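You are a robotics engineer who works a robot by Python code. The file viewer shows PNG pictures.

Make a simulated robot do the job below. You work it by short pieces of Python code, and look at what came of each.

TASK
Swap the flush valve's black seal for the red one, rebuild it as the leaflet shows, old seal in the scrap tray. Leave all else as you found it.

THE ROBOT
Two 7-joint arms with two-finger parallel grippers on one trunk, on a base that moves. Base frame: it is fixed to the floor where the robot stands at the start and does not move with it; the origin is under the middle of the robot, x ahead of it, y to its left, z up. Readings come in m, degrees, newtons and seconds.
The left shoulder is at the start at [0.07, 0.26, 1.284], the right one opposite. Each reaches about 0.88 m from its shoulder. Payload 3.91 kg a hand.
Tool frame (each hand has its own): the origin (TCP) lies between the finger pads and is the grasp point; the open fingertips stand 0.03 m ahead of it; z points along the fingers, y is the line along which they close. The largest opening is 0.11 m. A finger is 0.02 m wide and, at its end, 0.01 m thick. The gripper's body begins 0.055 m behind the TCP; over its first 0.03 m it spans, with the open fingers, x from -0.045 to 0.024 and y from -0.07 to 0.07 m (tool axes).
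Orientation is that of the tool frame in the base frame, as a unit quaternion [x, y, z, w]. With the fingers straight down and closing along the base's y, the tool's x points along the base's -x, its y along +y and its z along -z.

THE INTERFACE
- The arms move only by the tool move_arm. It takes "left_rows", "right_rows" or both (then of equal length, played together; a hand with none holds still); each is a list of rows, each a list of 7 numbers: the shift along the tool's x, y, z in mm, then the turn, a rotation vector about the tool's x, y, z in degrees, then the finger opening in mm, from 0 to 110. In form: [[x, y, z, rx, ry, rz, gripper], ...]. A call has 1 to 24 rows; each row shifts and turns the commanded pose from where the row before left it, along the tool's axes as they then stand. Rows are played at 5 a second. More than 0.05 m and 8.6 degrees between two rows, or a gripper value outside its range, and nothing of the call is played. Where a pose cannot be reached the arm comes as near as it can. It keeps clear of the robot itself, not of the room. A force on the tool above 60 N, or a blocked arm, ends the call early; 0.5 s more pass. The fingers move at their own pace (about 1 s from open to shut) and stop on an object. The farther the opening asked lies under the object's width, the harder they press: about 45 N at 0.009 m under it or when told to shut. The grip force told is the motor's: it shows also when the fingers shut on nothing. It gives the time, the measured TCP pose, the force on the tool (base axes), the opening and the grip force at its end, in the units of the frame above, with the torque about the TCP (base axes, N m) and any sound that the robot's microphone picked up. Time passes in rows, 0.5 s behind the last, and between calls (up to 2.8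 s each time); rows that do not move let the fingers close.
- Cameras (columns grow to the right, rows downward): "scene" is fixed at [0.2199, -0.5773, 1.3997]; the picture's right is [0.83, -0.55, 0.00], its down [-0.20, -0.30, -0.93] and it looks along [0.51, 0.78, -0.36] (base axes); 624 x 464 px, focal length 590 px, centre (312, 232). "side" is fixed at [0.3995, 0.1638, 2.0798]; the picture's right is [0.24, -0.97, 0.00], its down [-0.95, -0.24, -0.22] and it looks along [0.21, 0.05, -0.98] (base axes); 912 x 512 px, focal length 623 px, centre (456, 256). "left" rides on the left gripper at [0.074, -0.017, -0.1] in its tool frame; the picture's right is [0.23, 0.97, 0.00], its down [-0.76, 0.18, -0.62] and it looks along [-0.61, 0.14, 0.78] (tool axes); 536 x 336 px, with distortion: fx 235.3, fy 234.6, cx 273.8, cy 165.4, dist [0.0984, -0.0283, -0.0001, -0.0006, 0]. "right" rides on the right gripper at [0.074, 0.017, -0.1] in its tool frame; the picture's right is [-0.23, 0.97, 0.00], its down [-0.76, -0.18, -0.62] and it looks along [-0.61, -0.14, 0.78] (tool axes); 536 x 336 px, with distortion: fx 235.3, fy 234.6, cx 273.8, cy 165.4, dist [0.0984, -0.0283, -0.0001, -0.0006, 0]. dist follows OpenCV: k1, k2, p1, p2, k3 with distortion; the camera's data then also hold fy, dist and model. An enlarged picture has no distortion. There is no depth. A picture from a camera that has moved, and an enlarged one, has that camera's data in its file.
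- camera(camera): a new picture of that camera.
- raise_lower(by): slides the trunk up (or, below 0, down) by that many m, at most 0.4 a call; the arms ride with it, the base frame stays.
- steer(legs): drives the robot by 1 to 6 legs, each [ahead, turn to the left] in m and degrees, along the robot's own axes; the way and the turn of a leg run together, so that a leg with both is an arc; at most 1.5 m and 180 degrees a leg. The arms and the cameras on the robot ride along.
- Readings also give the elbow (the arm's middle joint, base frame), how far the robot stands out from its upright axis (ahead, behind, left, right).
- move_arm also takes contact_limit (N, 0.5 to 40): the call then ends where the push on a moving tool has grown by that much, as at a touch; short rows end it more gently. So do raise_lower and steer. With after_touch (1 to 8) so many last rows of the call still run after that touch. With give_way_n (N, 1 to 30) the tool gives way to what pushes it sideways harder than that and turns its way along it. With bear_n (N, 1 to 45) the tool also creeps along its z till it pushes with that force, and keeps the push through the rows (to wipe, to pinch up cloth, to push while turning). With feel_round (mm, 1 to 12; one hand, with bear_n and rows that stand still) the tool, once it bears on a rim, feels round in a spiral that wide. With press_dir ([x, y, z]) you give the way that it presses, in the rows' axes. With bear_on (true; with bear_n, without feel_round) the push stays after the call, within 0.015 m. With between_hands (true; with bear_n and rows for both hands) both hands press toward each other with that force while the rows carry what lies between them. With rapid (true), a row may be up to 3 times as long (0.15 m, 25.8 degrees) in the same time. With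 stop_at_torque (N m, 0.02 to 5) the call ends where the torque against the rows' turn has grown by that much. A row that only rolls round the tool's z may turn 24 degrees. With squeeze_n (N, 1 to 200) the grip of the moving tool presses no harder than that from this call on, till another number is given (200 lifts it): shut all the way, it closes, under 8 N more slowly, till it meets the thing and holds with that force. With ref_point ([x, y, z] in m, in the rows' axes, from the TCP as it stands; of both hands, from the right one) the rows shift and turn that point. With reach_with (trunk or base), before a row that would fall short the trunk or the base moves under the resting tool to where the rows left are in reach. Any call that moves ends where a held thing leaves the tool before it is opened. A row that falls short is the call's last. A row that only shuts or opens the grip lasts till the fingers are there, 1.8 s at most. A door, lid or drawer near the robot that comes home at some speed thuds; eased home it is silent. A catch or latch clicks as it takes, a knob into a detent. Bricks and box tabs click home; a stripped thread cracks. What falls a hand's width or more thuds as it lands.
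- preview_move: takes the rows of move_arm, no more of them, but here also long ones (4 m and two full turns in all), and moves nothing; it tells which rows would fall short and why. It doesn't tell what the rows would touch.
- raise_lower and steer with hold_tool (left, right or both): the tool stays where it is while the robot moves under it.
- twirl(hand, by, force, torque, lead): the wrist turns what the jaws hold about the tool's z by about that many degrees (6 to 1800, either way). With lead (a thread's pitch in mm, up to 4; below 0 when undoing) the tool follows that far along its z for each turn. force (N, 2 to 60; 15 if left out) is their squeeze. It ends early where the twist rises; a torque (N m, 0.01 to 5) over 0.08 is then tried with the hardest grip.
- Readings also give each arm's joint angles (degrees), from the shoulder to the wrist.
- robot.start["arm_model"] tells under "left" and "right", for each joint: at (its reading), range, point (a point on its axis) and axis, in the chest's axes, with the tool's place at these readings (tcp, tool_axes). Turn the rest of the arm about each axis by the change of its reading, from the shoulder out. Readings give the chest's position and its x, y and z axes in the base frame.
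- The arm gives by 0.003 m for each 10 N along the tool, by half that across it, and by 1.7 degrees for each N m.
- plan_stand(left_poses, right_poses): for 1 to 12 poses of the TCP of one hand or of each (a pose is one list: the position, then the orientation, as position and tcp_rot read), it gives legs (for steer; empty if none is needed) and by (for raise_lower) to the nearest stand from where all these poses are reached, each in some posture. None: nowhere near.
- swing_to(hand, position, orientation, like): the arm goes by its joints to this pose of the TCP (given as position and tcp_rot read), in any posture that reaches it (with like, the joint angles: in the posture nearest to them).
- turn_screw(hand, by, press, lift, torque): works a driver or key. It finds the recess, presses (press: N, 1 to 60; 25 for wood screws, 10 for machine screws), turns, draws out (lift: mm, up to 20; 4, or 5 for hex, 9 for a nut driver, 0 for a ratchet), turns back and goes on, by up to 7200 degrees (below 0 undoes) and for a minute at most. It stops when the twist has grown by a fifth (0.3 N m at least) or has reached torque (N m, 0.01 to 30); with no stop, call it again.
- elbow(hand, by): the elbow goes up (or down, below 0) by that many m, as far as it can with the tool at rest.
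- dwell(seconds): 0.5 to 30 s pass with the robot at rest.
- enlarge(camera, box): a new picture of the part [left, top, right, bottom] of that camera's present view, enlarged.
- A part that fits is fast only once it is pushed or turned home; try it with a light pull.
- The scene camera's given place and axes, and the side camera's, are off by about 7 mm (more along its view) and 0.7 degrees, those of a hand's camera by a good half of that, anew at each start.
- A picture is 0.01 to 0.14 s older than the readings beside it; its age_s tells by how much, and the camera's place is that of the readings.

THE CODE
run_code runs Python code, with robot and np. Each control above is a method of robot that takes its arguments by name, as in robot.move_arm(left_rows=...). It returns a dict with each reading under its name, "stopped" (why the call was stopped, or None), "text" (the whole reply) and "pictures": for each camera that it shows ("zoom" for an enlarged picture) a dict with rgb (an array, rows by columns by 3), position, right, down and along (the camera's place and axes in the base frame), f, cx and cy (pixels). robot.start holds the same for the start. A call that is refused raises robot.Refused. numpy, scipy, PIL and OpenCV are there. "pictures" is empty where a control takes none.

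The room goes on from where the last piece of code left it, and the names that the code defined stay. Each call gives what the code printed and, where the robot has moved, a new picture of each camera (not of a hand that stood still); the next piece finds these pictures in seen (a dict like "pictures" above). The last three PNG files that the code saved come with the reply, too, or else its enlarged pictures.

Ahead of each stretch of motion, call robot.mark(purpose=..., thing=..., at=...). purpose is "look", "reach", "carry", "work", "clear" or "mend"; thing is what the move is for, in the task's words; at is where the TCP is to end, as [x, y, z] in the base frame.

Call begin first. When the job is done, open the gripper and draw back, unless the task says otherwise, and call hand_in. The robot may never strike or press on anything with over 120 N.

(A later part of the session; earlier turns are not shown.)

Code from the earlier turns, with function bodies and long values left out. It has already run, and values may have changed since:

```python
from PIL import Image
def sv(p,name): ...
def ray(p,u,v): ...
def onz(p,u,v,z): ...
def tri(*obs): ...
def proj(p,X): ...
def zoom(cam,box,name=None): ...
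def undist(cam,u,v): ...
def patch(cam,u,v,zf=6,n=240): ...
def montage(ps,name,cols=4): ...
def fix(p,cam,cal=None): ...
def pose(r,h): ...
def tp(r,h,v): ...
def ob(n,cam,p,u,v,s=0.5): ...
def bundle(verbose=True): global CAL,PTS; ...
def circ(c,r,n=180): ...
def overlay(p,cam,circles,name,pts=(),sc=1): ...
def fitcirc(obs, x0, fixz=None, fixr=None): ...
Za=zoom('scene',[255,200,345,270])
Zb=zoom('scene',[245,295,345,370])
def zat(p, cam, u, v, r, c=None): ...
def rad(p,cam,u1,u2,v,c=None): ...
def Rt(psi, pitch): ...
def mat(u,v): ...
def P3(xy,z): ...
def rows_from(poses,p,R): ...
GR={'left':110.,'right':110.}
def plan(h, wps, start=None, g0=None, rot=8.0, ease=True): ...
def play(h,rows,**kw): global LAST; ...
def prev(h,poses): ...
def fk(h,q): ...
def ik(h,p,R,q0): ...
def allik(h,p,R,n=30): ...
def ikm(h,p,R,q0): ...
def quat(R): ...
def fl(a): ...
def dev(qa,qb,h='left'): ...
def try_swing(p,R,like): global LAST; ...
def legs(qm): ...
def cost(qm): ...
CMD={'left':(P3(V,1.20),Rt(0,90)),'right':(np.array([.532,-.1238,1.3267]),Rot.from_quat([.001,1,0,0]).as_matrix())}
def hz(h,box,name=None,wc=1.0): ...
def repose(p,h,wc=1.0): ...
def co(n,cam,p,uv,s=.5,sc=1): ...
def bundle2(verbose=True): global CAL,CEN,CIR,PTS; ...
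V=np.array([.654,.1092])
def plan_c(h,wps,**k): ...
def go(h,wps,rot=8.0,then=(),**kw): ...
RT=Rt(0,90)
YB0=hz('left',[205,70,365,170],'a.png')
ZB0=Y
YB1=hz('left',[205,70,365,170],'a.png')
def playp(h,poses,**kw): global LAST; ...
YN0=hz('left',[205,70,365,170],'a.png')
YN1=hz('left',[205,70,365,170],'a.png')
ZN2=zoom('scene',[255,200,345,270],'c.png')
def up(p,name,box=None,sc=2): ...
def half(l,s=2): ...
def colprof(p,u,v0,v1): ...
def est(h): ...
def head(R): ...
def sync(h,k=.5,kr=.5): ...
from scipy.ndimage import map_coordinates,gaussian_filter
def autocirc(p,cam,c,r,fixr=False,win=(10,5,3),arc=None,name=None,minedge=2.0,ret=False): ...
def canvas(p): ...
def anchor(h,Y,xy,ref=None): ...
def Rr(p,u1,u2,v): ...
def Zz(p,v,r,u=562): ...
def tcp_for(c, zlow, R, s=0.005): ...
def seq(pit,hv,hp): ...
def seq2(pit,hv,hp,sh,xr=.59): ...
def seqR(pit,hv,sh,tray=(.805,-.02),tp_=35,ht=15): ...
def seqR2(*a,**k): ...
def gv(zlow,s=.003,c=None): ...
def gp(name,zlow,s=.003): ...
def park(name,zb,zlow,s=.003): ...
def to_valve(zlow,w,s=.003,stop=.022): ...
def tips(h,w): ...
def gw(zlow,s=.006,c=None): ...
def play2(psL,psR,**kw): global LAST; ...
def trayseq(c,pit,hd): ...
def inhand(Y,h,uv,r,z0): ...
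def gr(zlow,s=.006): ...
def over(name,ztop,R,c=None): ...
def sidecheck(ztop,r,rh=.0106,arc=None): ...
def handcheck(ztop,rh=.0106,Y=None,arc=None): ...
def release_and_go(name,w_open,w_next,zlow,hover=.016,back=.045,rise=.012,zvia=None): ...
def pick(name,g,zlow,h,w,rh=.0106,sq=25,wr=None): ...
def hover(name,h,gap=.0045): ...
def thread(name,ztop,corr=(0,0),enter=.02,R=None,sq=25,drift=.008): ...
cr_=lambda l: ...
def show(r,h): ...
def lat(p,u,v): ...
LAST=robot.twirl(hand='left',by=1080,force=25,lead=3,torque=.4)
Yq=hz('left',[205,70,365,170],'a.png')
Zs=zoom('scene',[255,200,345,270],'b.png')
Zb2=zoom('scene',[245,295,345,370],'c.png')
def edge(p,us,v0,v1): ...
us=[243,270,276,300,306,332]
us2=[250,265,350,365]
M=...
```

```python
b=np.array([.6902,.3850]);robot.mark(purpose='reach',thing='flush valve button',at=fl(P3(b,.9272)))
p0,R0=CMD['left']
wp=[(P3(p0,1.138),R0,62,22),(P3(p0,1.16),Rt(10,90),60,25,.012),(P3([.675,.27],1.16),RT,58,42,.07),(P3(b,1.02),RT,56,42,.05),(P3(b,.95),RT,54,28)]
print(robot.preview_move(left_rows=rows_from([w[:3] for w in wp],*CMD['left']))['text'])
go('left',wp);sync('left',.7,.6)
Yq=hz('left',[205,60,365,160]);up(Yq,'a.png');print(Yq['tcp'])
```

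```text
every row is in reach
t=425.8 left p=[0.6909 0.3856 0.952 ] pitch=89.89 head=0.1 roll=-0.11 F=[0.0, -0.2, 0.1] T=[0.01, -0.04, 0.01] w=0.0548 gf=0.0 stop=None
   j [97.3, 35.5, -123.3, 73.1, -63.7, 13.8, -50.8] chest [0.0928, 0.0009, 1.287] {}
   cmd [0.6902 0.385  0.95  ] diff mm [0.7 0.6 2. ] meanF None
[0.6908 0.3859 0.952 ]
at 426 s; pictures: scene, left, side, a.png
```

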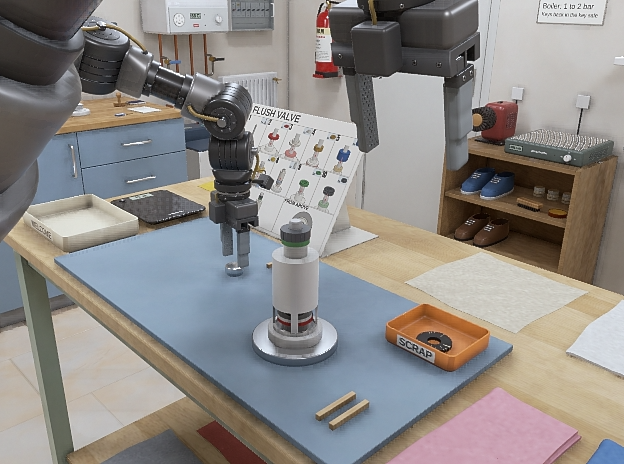

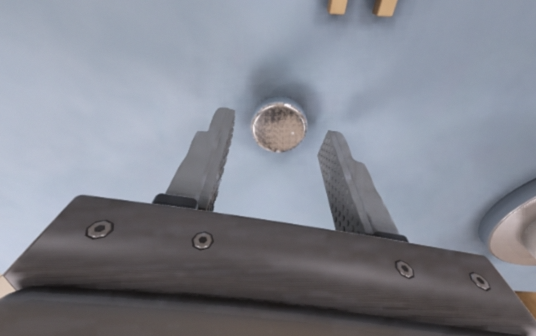

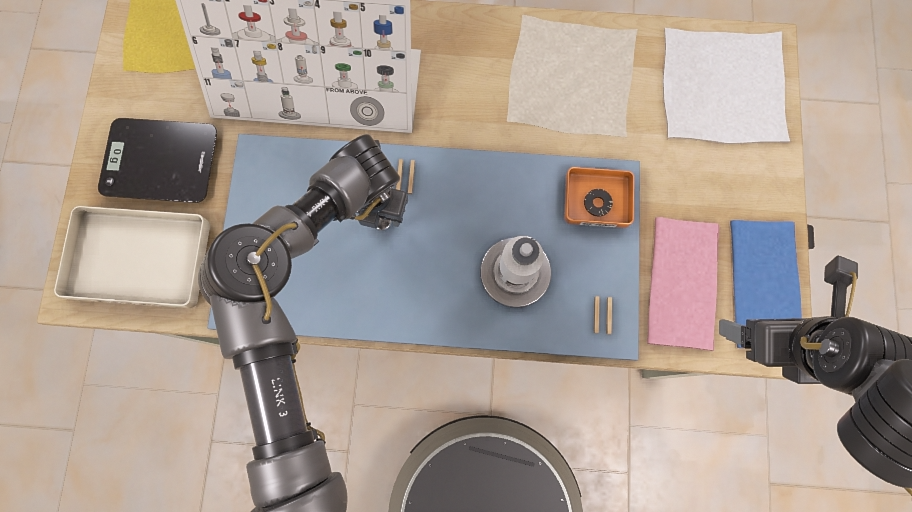

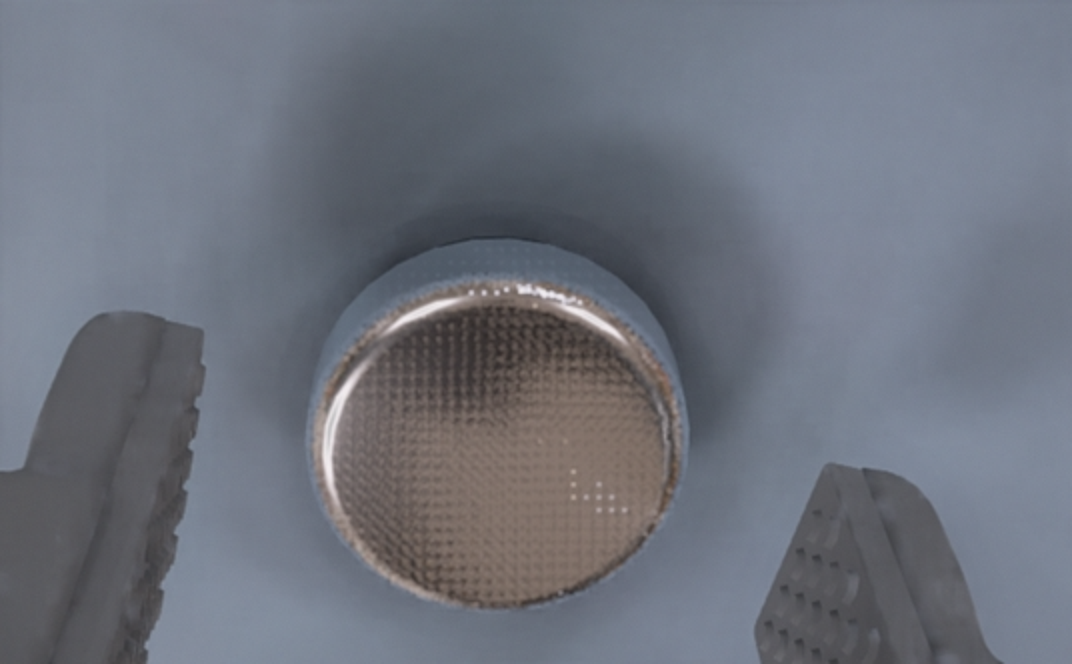

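```python
g,r=fitcirc([(Yq,'left',half([(309,445),(688,445),(497,609),(497,275),(365,565),(630,565)]))],[.69,.385,.9095,.019],fixz=.9092);print(g,r)
c,C=CMD['left'];b=c[:2]+g[:2]-Yq['tcp'][:2]+[.0003,0]
go('left',[(P3(b,.934),RT,52,10),(P3(b,.9272),RT,50,4)],then=[0,0],squeeze_n=45)
YB2=hz('left',[205,70,365,170],wc=2)
if .034<LAST['left_gripper_width']<.039:
    robot.mark(purpose='carry',thing='flush valve button',at=fl(P3(V,1.126)))
    tg=P3(V+[.0004,0],1.1375)
    go('left',[(P3(b,1.03),RT,0,38,.05),(P3([.675,.26],1.16),RT,0,42,.07),(tg+[0,.006,.02],RT,0,34,.016),(tg,RT,0,9)]);sync('left',.4)
    Yq=hz('left',[205,70,365,170]);Zs=zoom('scene',[245,180,355,262])
    Image.fromarray(np.vstack([np.hstack([YB0['rgb'],YB1['rgb']]),np.hstack([YB2['rgb'],Yq['rgb']])])).save('a.png');up(Zs,'b.png')
```

```text
[0.6862 0.3846 0.9092 0.019 ] [-0.1 -0.1 -0.2  0.   0.1  0.2]
t=427.5 left p=[0.6875 0.3833 0.9282] pitch=89.74 head=0.1 roll=0.23 F=[0.4, 0.4, -0.5] T=[-0.03, 0.03, -0.01] w=0.0361 gf=45.2 stop=None
   j [94.4, 35.8, -123.0, 73.3, -61.4, 11.9, -50.5] chest [0.0926, 0.0002, 1.287] {}
   cmd [0.6864 0.3844 0.9272] diff mm [ 1.1061 -1.1214  1.    ] meanF [-0.41, -0.15, 0.59]
t=431.1 left p=[0.6547 0.1086 1.1376] pitch=89.74 head=0.1 roll=0.23 F=[0.1, 0.4, 0.5] T=[-0.01, -0.01, -0.02] w=0.0361 gf=45.5 stop=None
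   j [117.0, 9.9, -114.9, 86.8, -71.4, 27.5, -14.3] chest [0.0927, 0.0001, 1.2875] {}
   cmd [0.6544 0.1092 1.1375] diff mm [ 0.3 -0.6  0.1] meanF None
at 431 s; pictures: scene, left, side, a.png, b.png
```

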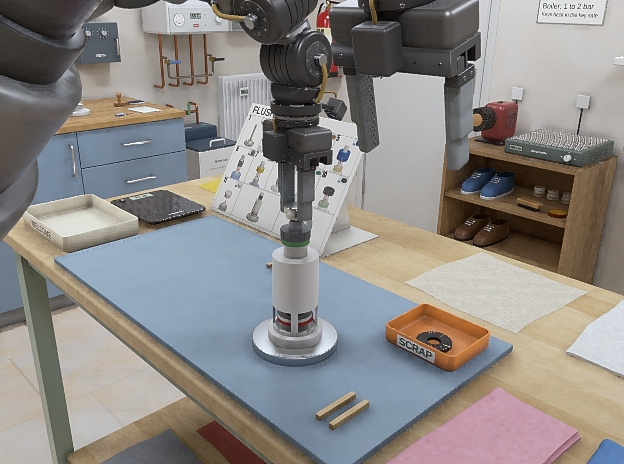

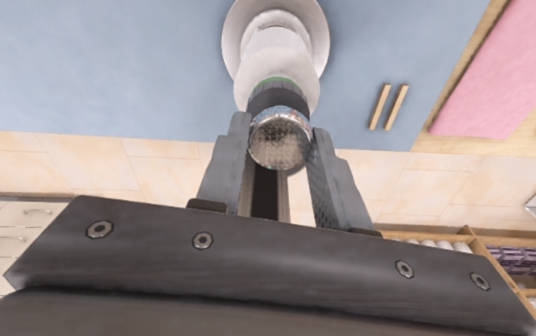

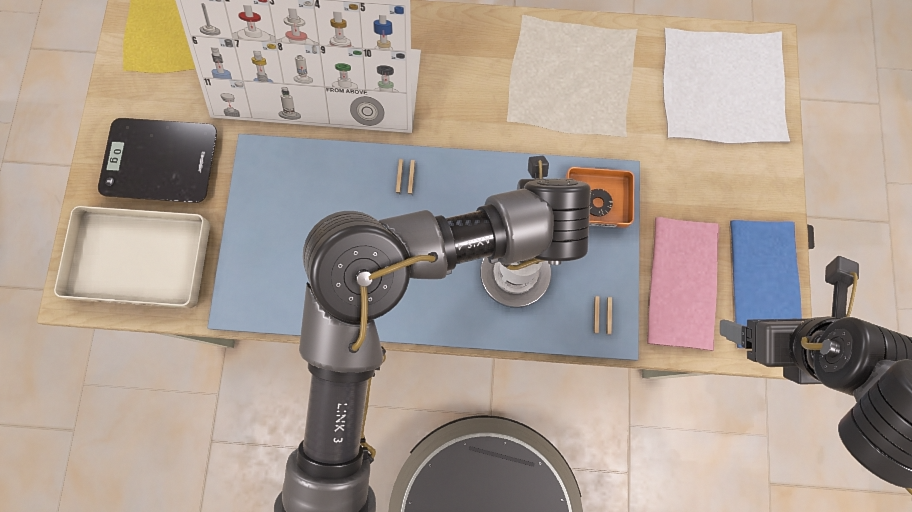

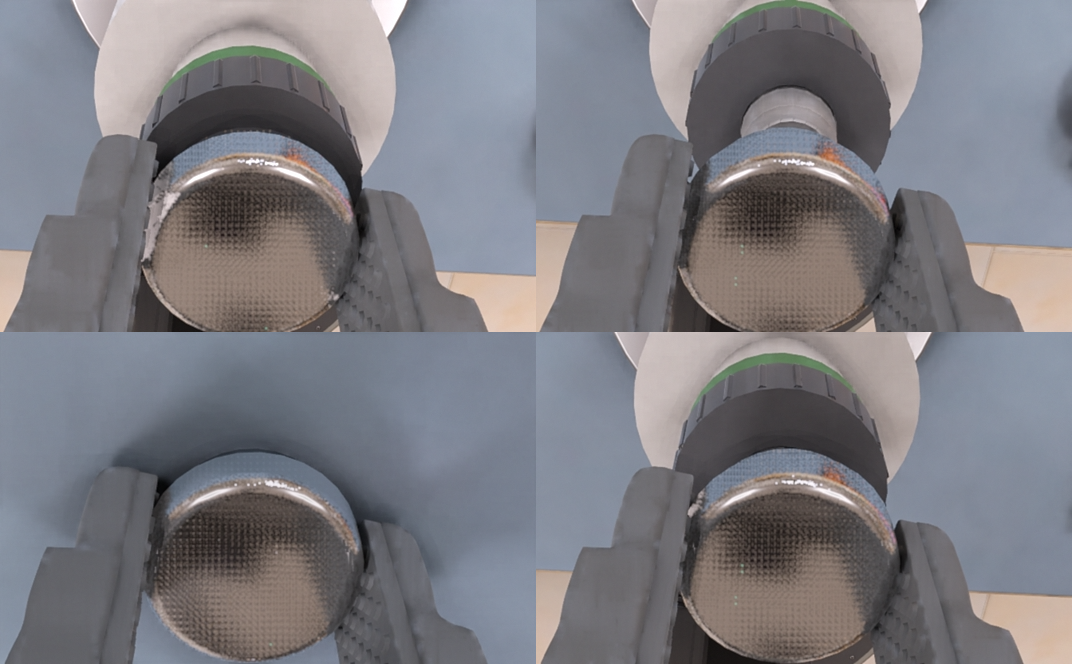

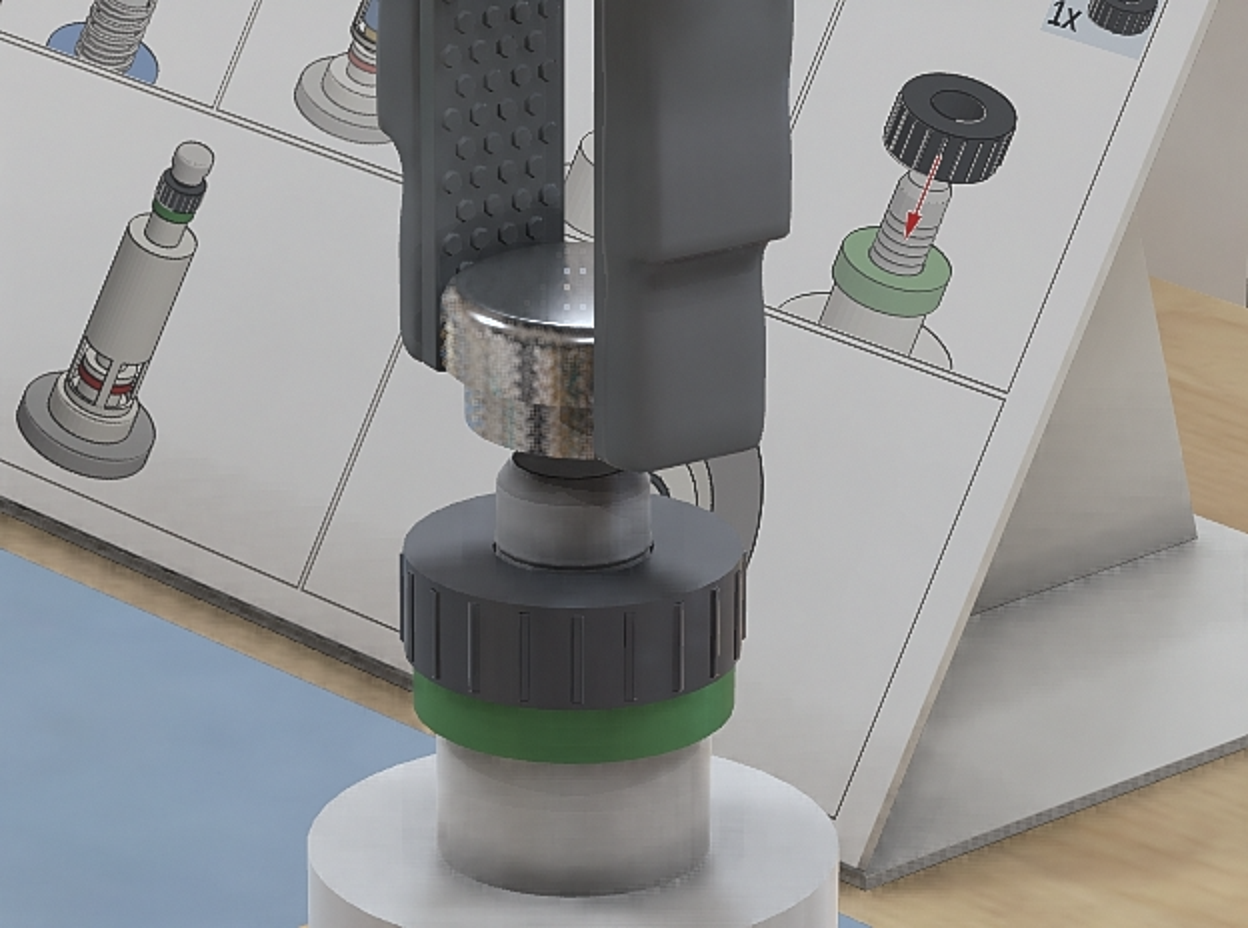

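```python
stem=(lat(Zs,496/2,520/2)+lat(Zs,652/2,520/2))/2
d1=lat(Zs,441/2,320/2)+18.95-stem;d2=lat(Zs,465/2,400/2)+16.08-stem;print(stem,d1,d2)
im=canvas(Yq)
n=autocirc(Yq,'left',P3(V,1.0875),.022,fixr=True,win=(10,4,2),name=im,arc=[(-75,75)]);hh=autocirc(Yq,'left',P3(V,1.0458),.035,win=(8,4,2),name=im,arc=[(-110,-45),(45,110)]);im.save('a.png')
print(Yq['tcp'],(Yq['tcp']+Yq['R']@[0,0,.03])[:2]-n[:2])
zt=Yq['tcp'][2]-.018
g,r=fitcirc([(Yq,'left',[(143,232),(361,240),(252,144),(252,329)])],[.654,.109,zt,.019],fixz=zt);print(g,r,(g[:2]-n[:2])*1000)
```

```text
0.30039786723856565 2.0079433910357487 2.1368150554100396
  circle [0.654  0.1092] r 22.0 inl 44 / 50
  circle [0.6547 0.1095] r 34.99 inl 34 / 44
[0.6545 0.1085 1.1378] [ 0.0005 -0.0009]
[0.6552 0.1086 1.1198 0.0188] [-0. -0.  0.  0.] [ 1.1224 -0.5944]
at 431 s; pictures: a.png
```

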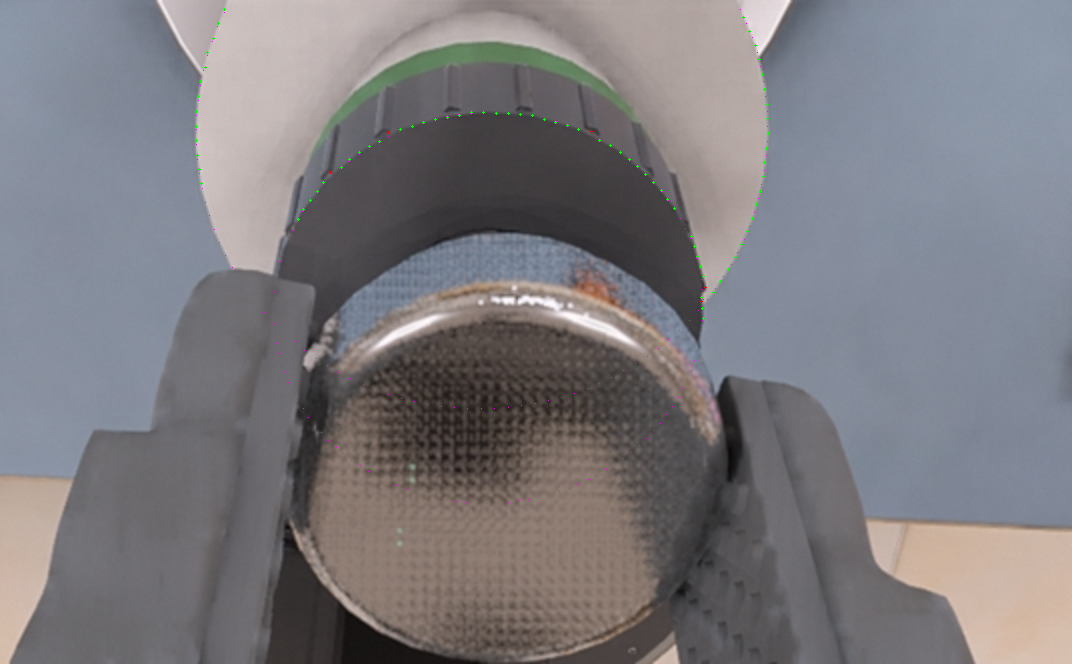

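```python
p0,R0=CMD['left'];c=p0[:2]+[-.0016,.0008]
robot.mark(purpose='work',thing='flush valve button',at=fl(P3(c,1.126)))
go('left',[(P3(c,p0[2]-.0015),RT,0,3),(P3(c,1.1165),RT,0,2)],contact_limit=24);print(LAST['text'])
Yq=hz('left',[205,70,365,170]);Zs=zoom('scene',[245,180,355,262])
Image.fromarray(np.hstack([ZB0['rgb'][120:400,150:430],Zs['rgb'][120:400,150:430]])).resize((1400,700),Image.BICUBIC).save('a.png')
```

```text
t=433.5 left p=[0.6533 0.1093 1.1236] pitch=89.59 head=-0.0 roll=0.23 F=[2.5, 0.4, 16.0] T=[0.0, 0.11, -0.06] w=0.0361 gf=44.8 stop=None
   j [115.4, 10.2, -114.9, 87.6, -70.7, 25.6, -13.6] chest [0.0908, -0.0005, 1.2874] {'heard': 'snap'}
   cmd [0.6528 0.1096 1.1165] diff mm [ 0.4531 -0.3301  7.1   ] meanF None
time: 433.5
left_position: [0.6533, 0.1093, 1.1236]
left_tcp_rot: [1.0, 0.0, 0.003, 0.002]
left_ft_force: [2.5, 0.4, 16.0]
left_wrist_torque: [0.0, 0.11, -0.06]
left_gripper_width: 0.0361
left_finger_force: 44.8
left_joint angles: [115.4, 10.2, -114.9, 87.6, -70.7, 25.6, -13.6]
left_elbow: [0.51, 0.3006, 1.4371]
right_position: [0.572, -0.1983, 1.3003]
right_tcp_rot: [0.983, 0.13, 0.131, -0.018]
right_ft_force: [0.7, 0.2, 0.7]
right_wrist_torque: [-0.02, -0.02, 0.03]
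right_gripper_width: 0.0799
right_finger_force: 0.1
right_joint angles: [144.1, 30.0, -113.9, 114.9, -68.7, 29.7, -20.3]
right_elbow: [0.3762, -0.4217, 1.559]
left joints allow a turn about the tool's z of: [170.0, -190.0]
trunk travel left (down, up): [-0.797, 0.143]
robot x, y, heading: [0.0916, -0.0005, -0.2]
stands out: [0.66, 0.284, 0.373, 0.499]
chest position: [0.0908, -0.0005, 1.2874]
chest axes: [[1.0, 0.0012, 0.0013], [-0.0012, 1.0, 0.0001], [-0.0013, -0.0001, 1.0]]
heard: snap
at 433 s; pictures: scene, left, side, a.png
```

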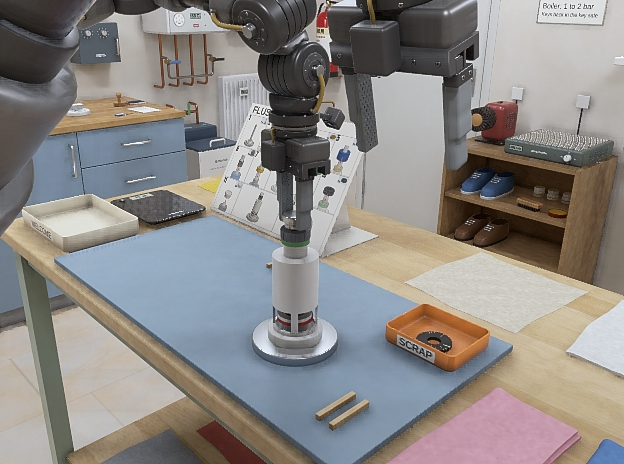

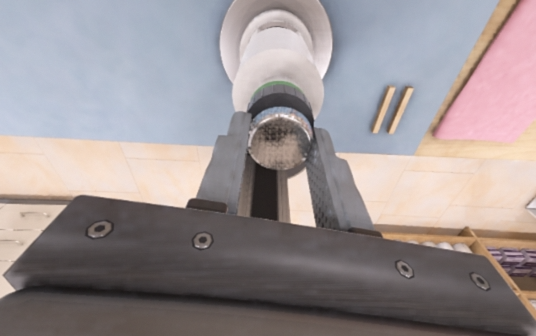

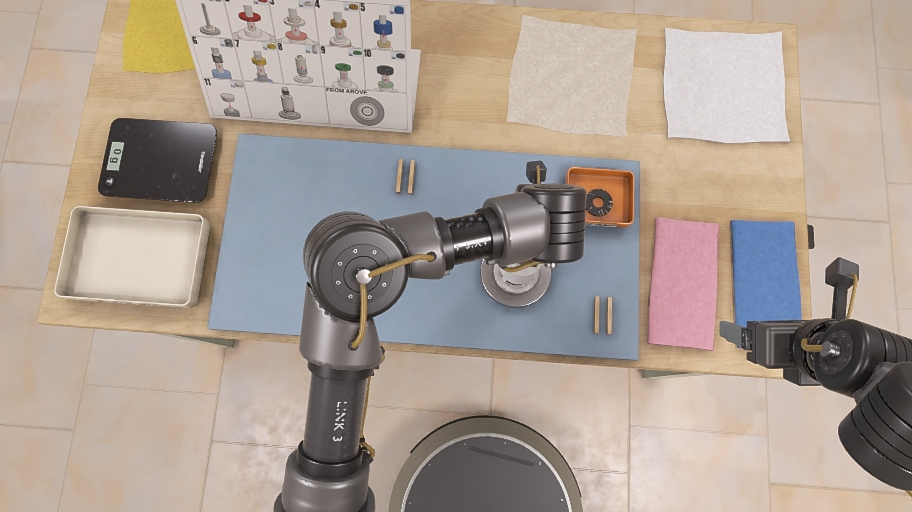

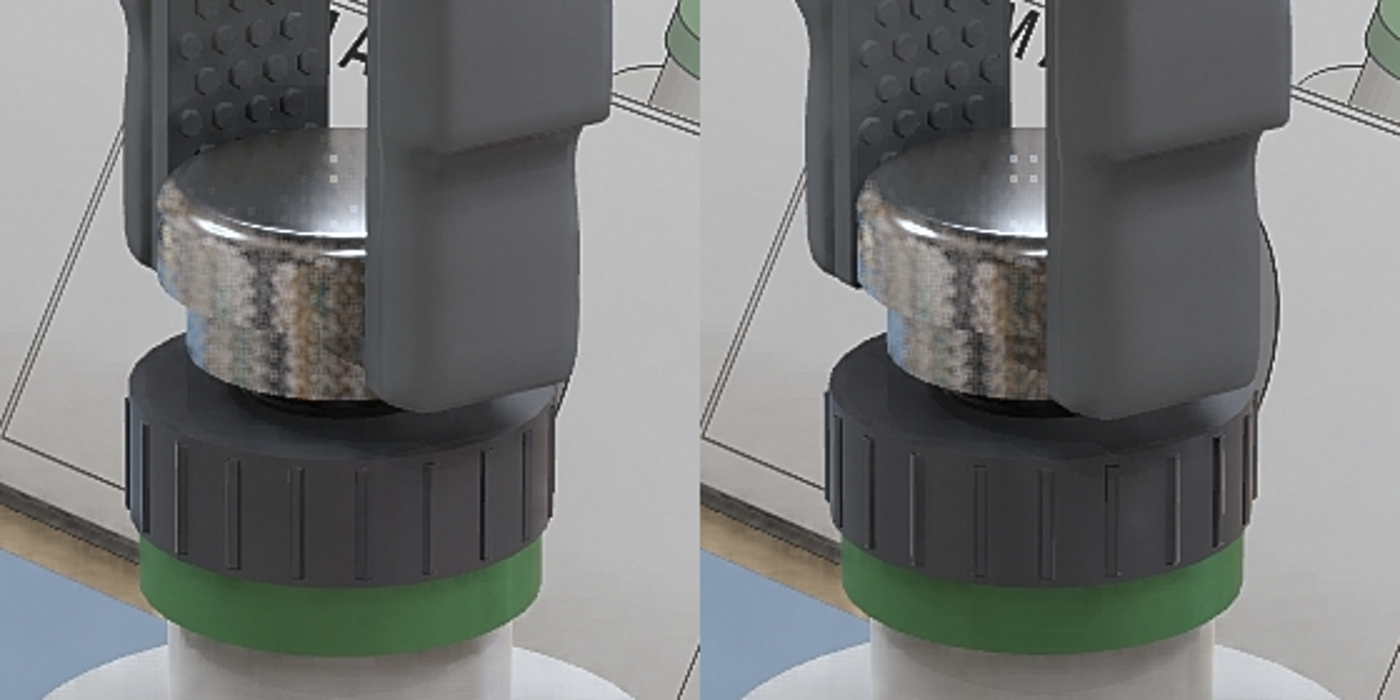

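```python
p0,R0=CMD['left'];c=p0[:2]+[.0005,0]
go('left',[(P3(c,1.1235),RT,0,3),(P3(c,1.1256),RT,0,1)],then=[0,0,0])
Zs=zoom('scene',[245,180,355,262])
Image.fromarray(np.hstack([ZB0['rgb'][120:400,150:430],Zs['rgb'][120:400,150:430]])).resize((1400,700),Image.BICUBIC).save('a.png')
```

```text
t=435.1 left p=[0.6535 0.1092 1.1237] pitch=89.89 head=0.0 roll=0.00 F=[-2.6, -1.1, -1.8] T=[-0.09, -0.1, 0.02] w=0.0361 gf=45.3 stop=None
   j [115.6, 10.2, -114.9, 87.6, -71.0, 25.9, -13.7] chest [0.094, -0.0, 1.2874] {}
   cmd [0.6533 0.1096 1.1256] diff mm [ 0.1531 -0.4301 -1.9   ] meanF [-2.76, -1.28, -2.18]
at 435 s; pictures: scene, side, a.png
```

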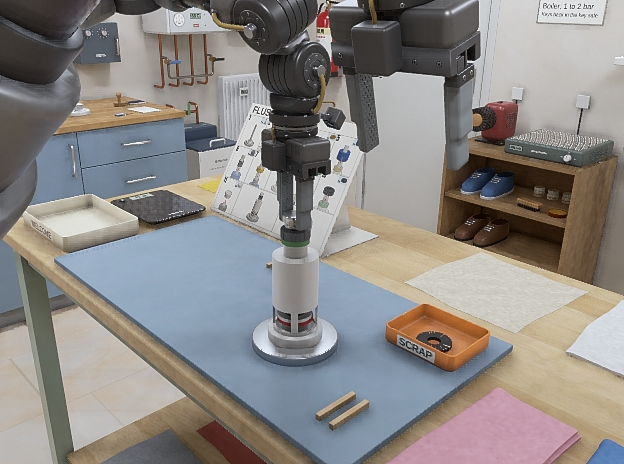

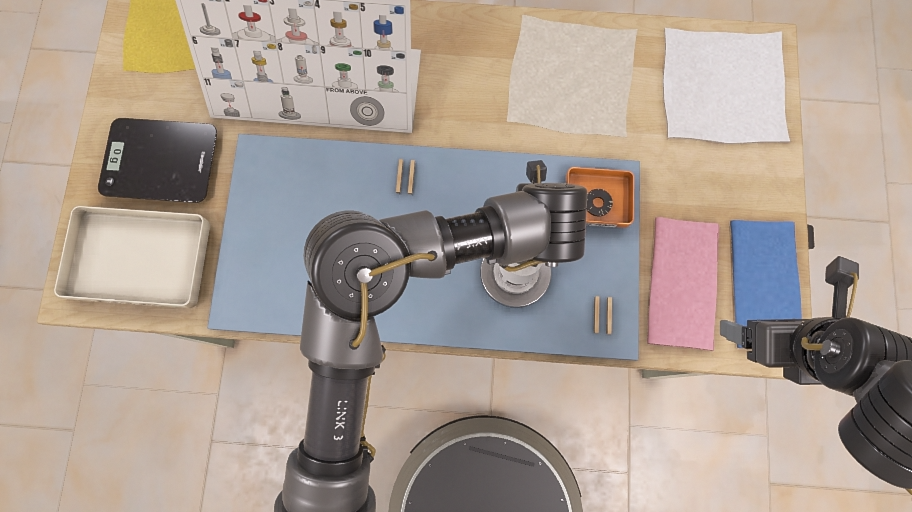

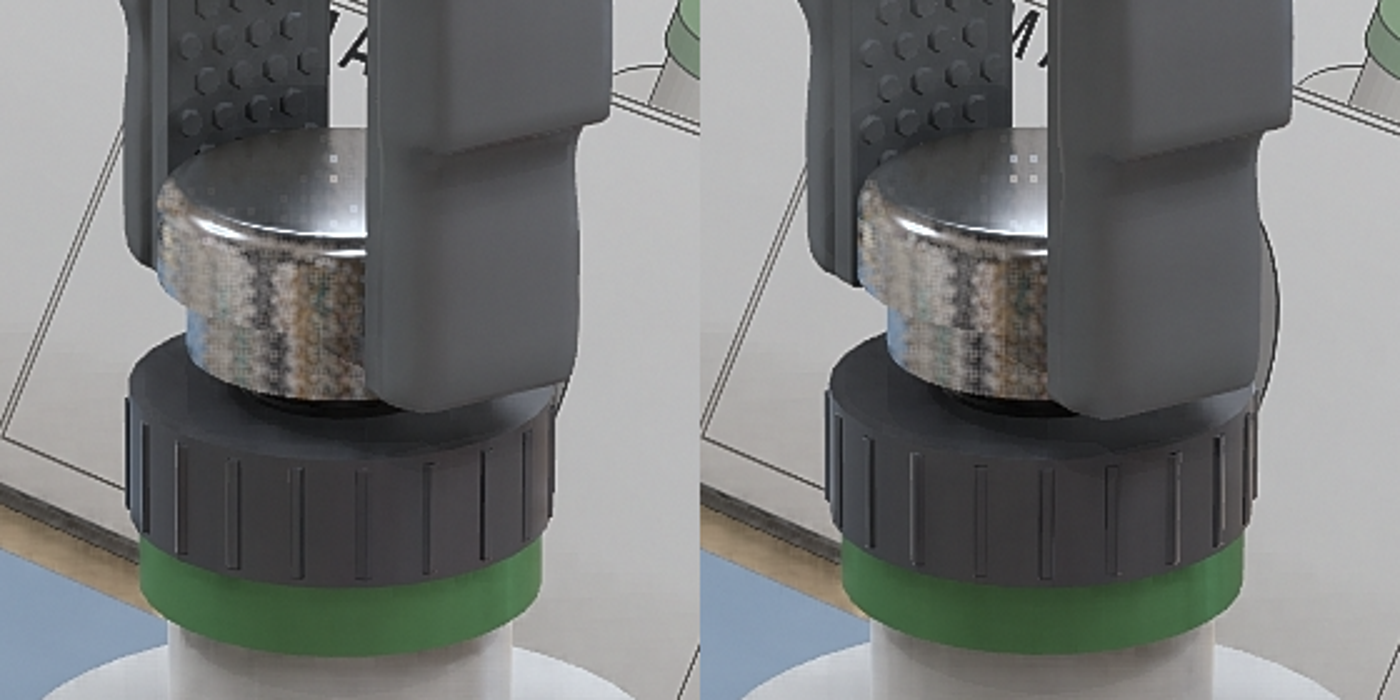

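```python
END=np.array([.58,.30,1.25])
robot.mark(purpose='clear',thing='flush valve button',at=fl(END))
p0,R0=CMD['left'];c=p0[:2]-[.0007,.0003]
go('left',[(P3(c,1.1243),RT,0,2)],then=[60])
go('left',[(P3(c,1.18),RT,70,25,.025),(END,RT,85,40)])
Zs=zoom('scene',[220,200,380,380],'a.png');Zq=zoom('side',[460,150,680,350],'b.png')
```

```text
t=435.8 left p=[0.6535 0.1093 1.1232] pitch=90.00 head=0.0 roll=0.00 F=[-0.4, -0.3, 0.2] T=[-0.02, -0.03, -0.04] w=0.0597 gf=0.0 stop=None
   j [116.3, 9.8, -116.3, 87.9, -69.4, 26.6, -13.1] chest [0.0924, -0.0003, 1.2858] {}
   cmd [0.6526 0.1093 1.1243] diff mm [ 0.8531 -0.0301 -1.1   ] meanF None
t=438.3 left p=[0.5801 0.2998 1.2498] pitch=89.84 head=-0.1 roll=0.11 F=[-0.4, 0.1, 0.3] T=[0.0, -0.02, 0.01] w=0.085 gf=0.1 stop=None
   j [142.6, 33.2, -129.5, 106.7, -72.1, 38.4, -25.8] chest [0.0922, -0.0003, 1.2856] {}
   cmd [0.58 0.3  1.25] diff mm [ 0.1 -0.2 -0.2] meanF None
at 438 s; pictures: scene, left, side, a.png, b.png
```

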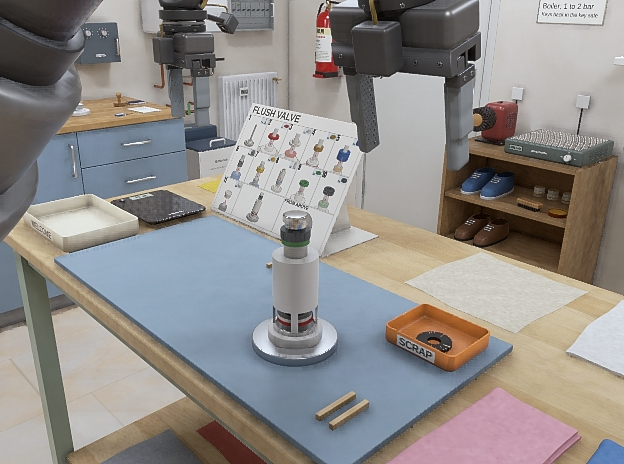

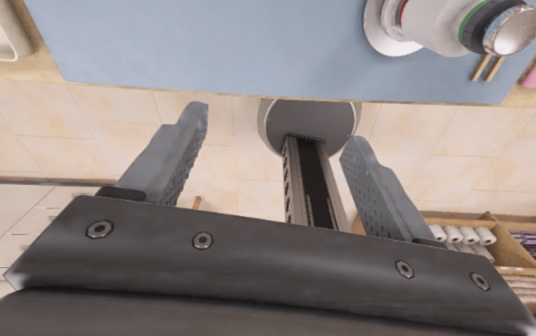

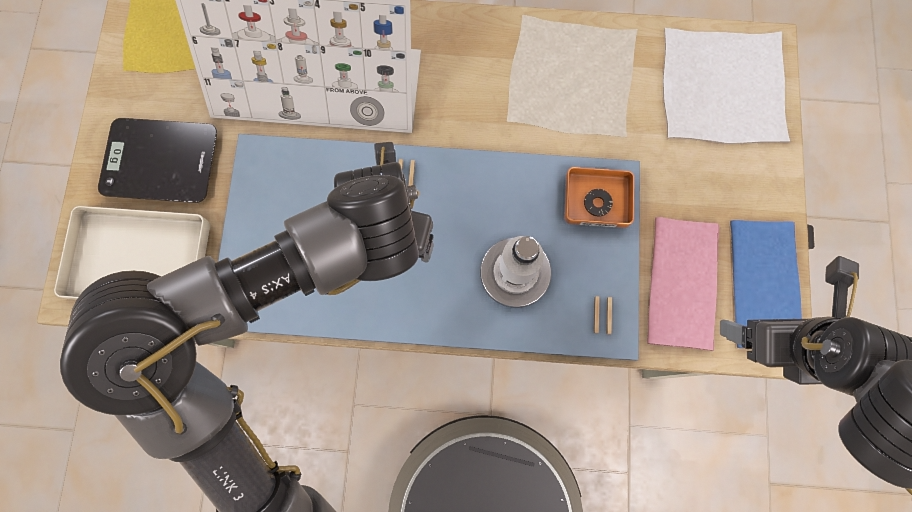

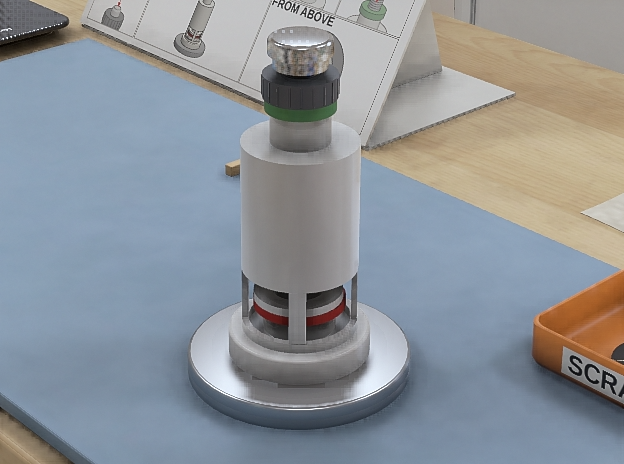

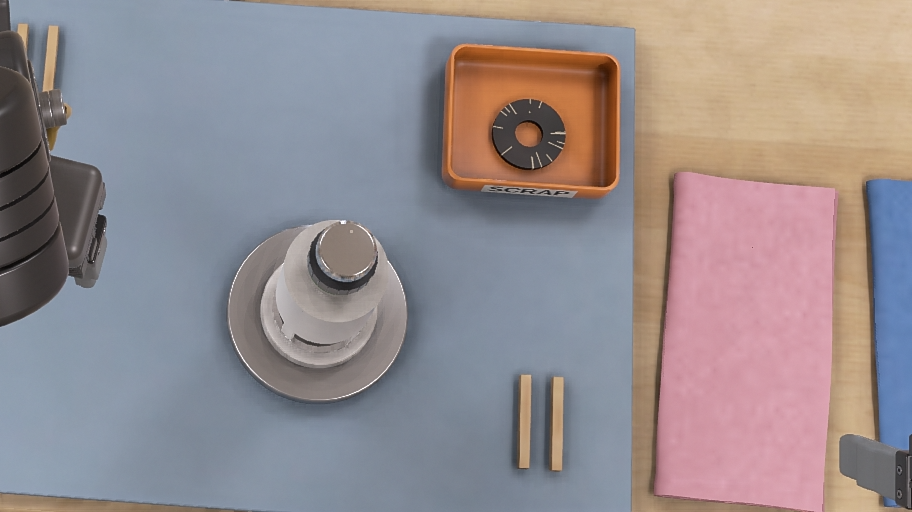

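Request:
hand_in()

```text
Handed in.
```

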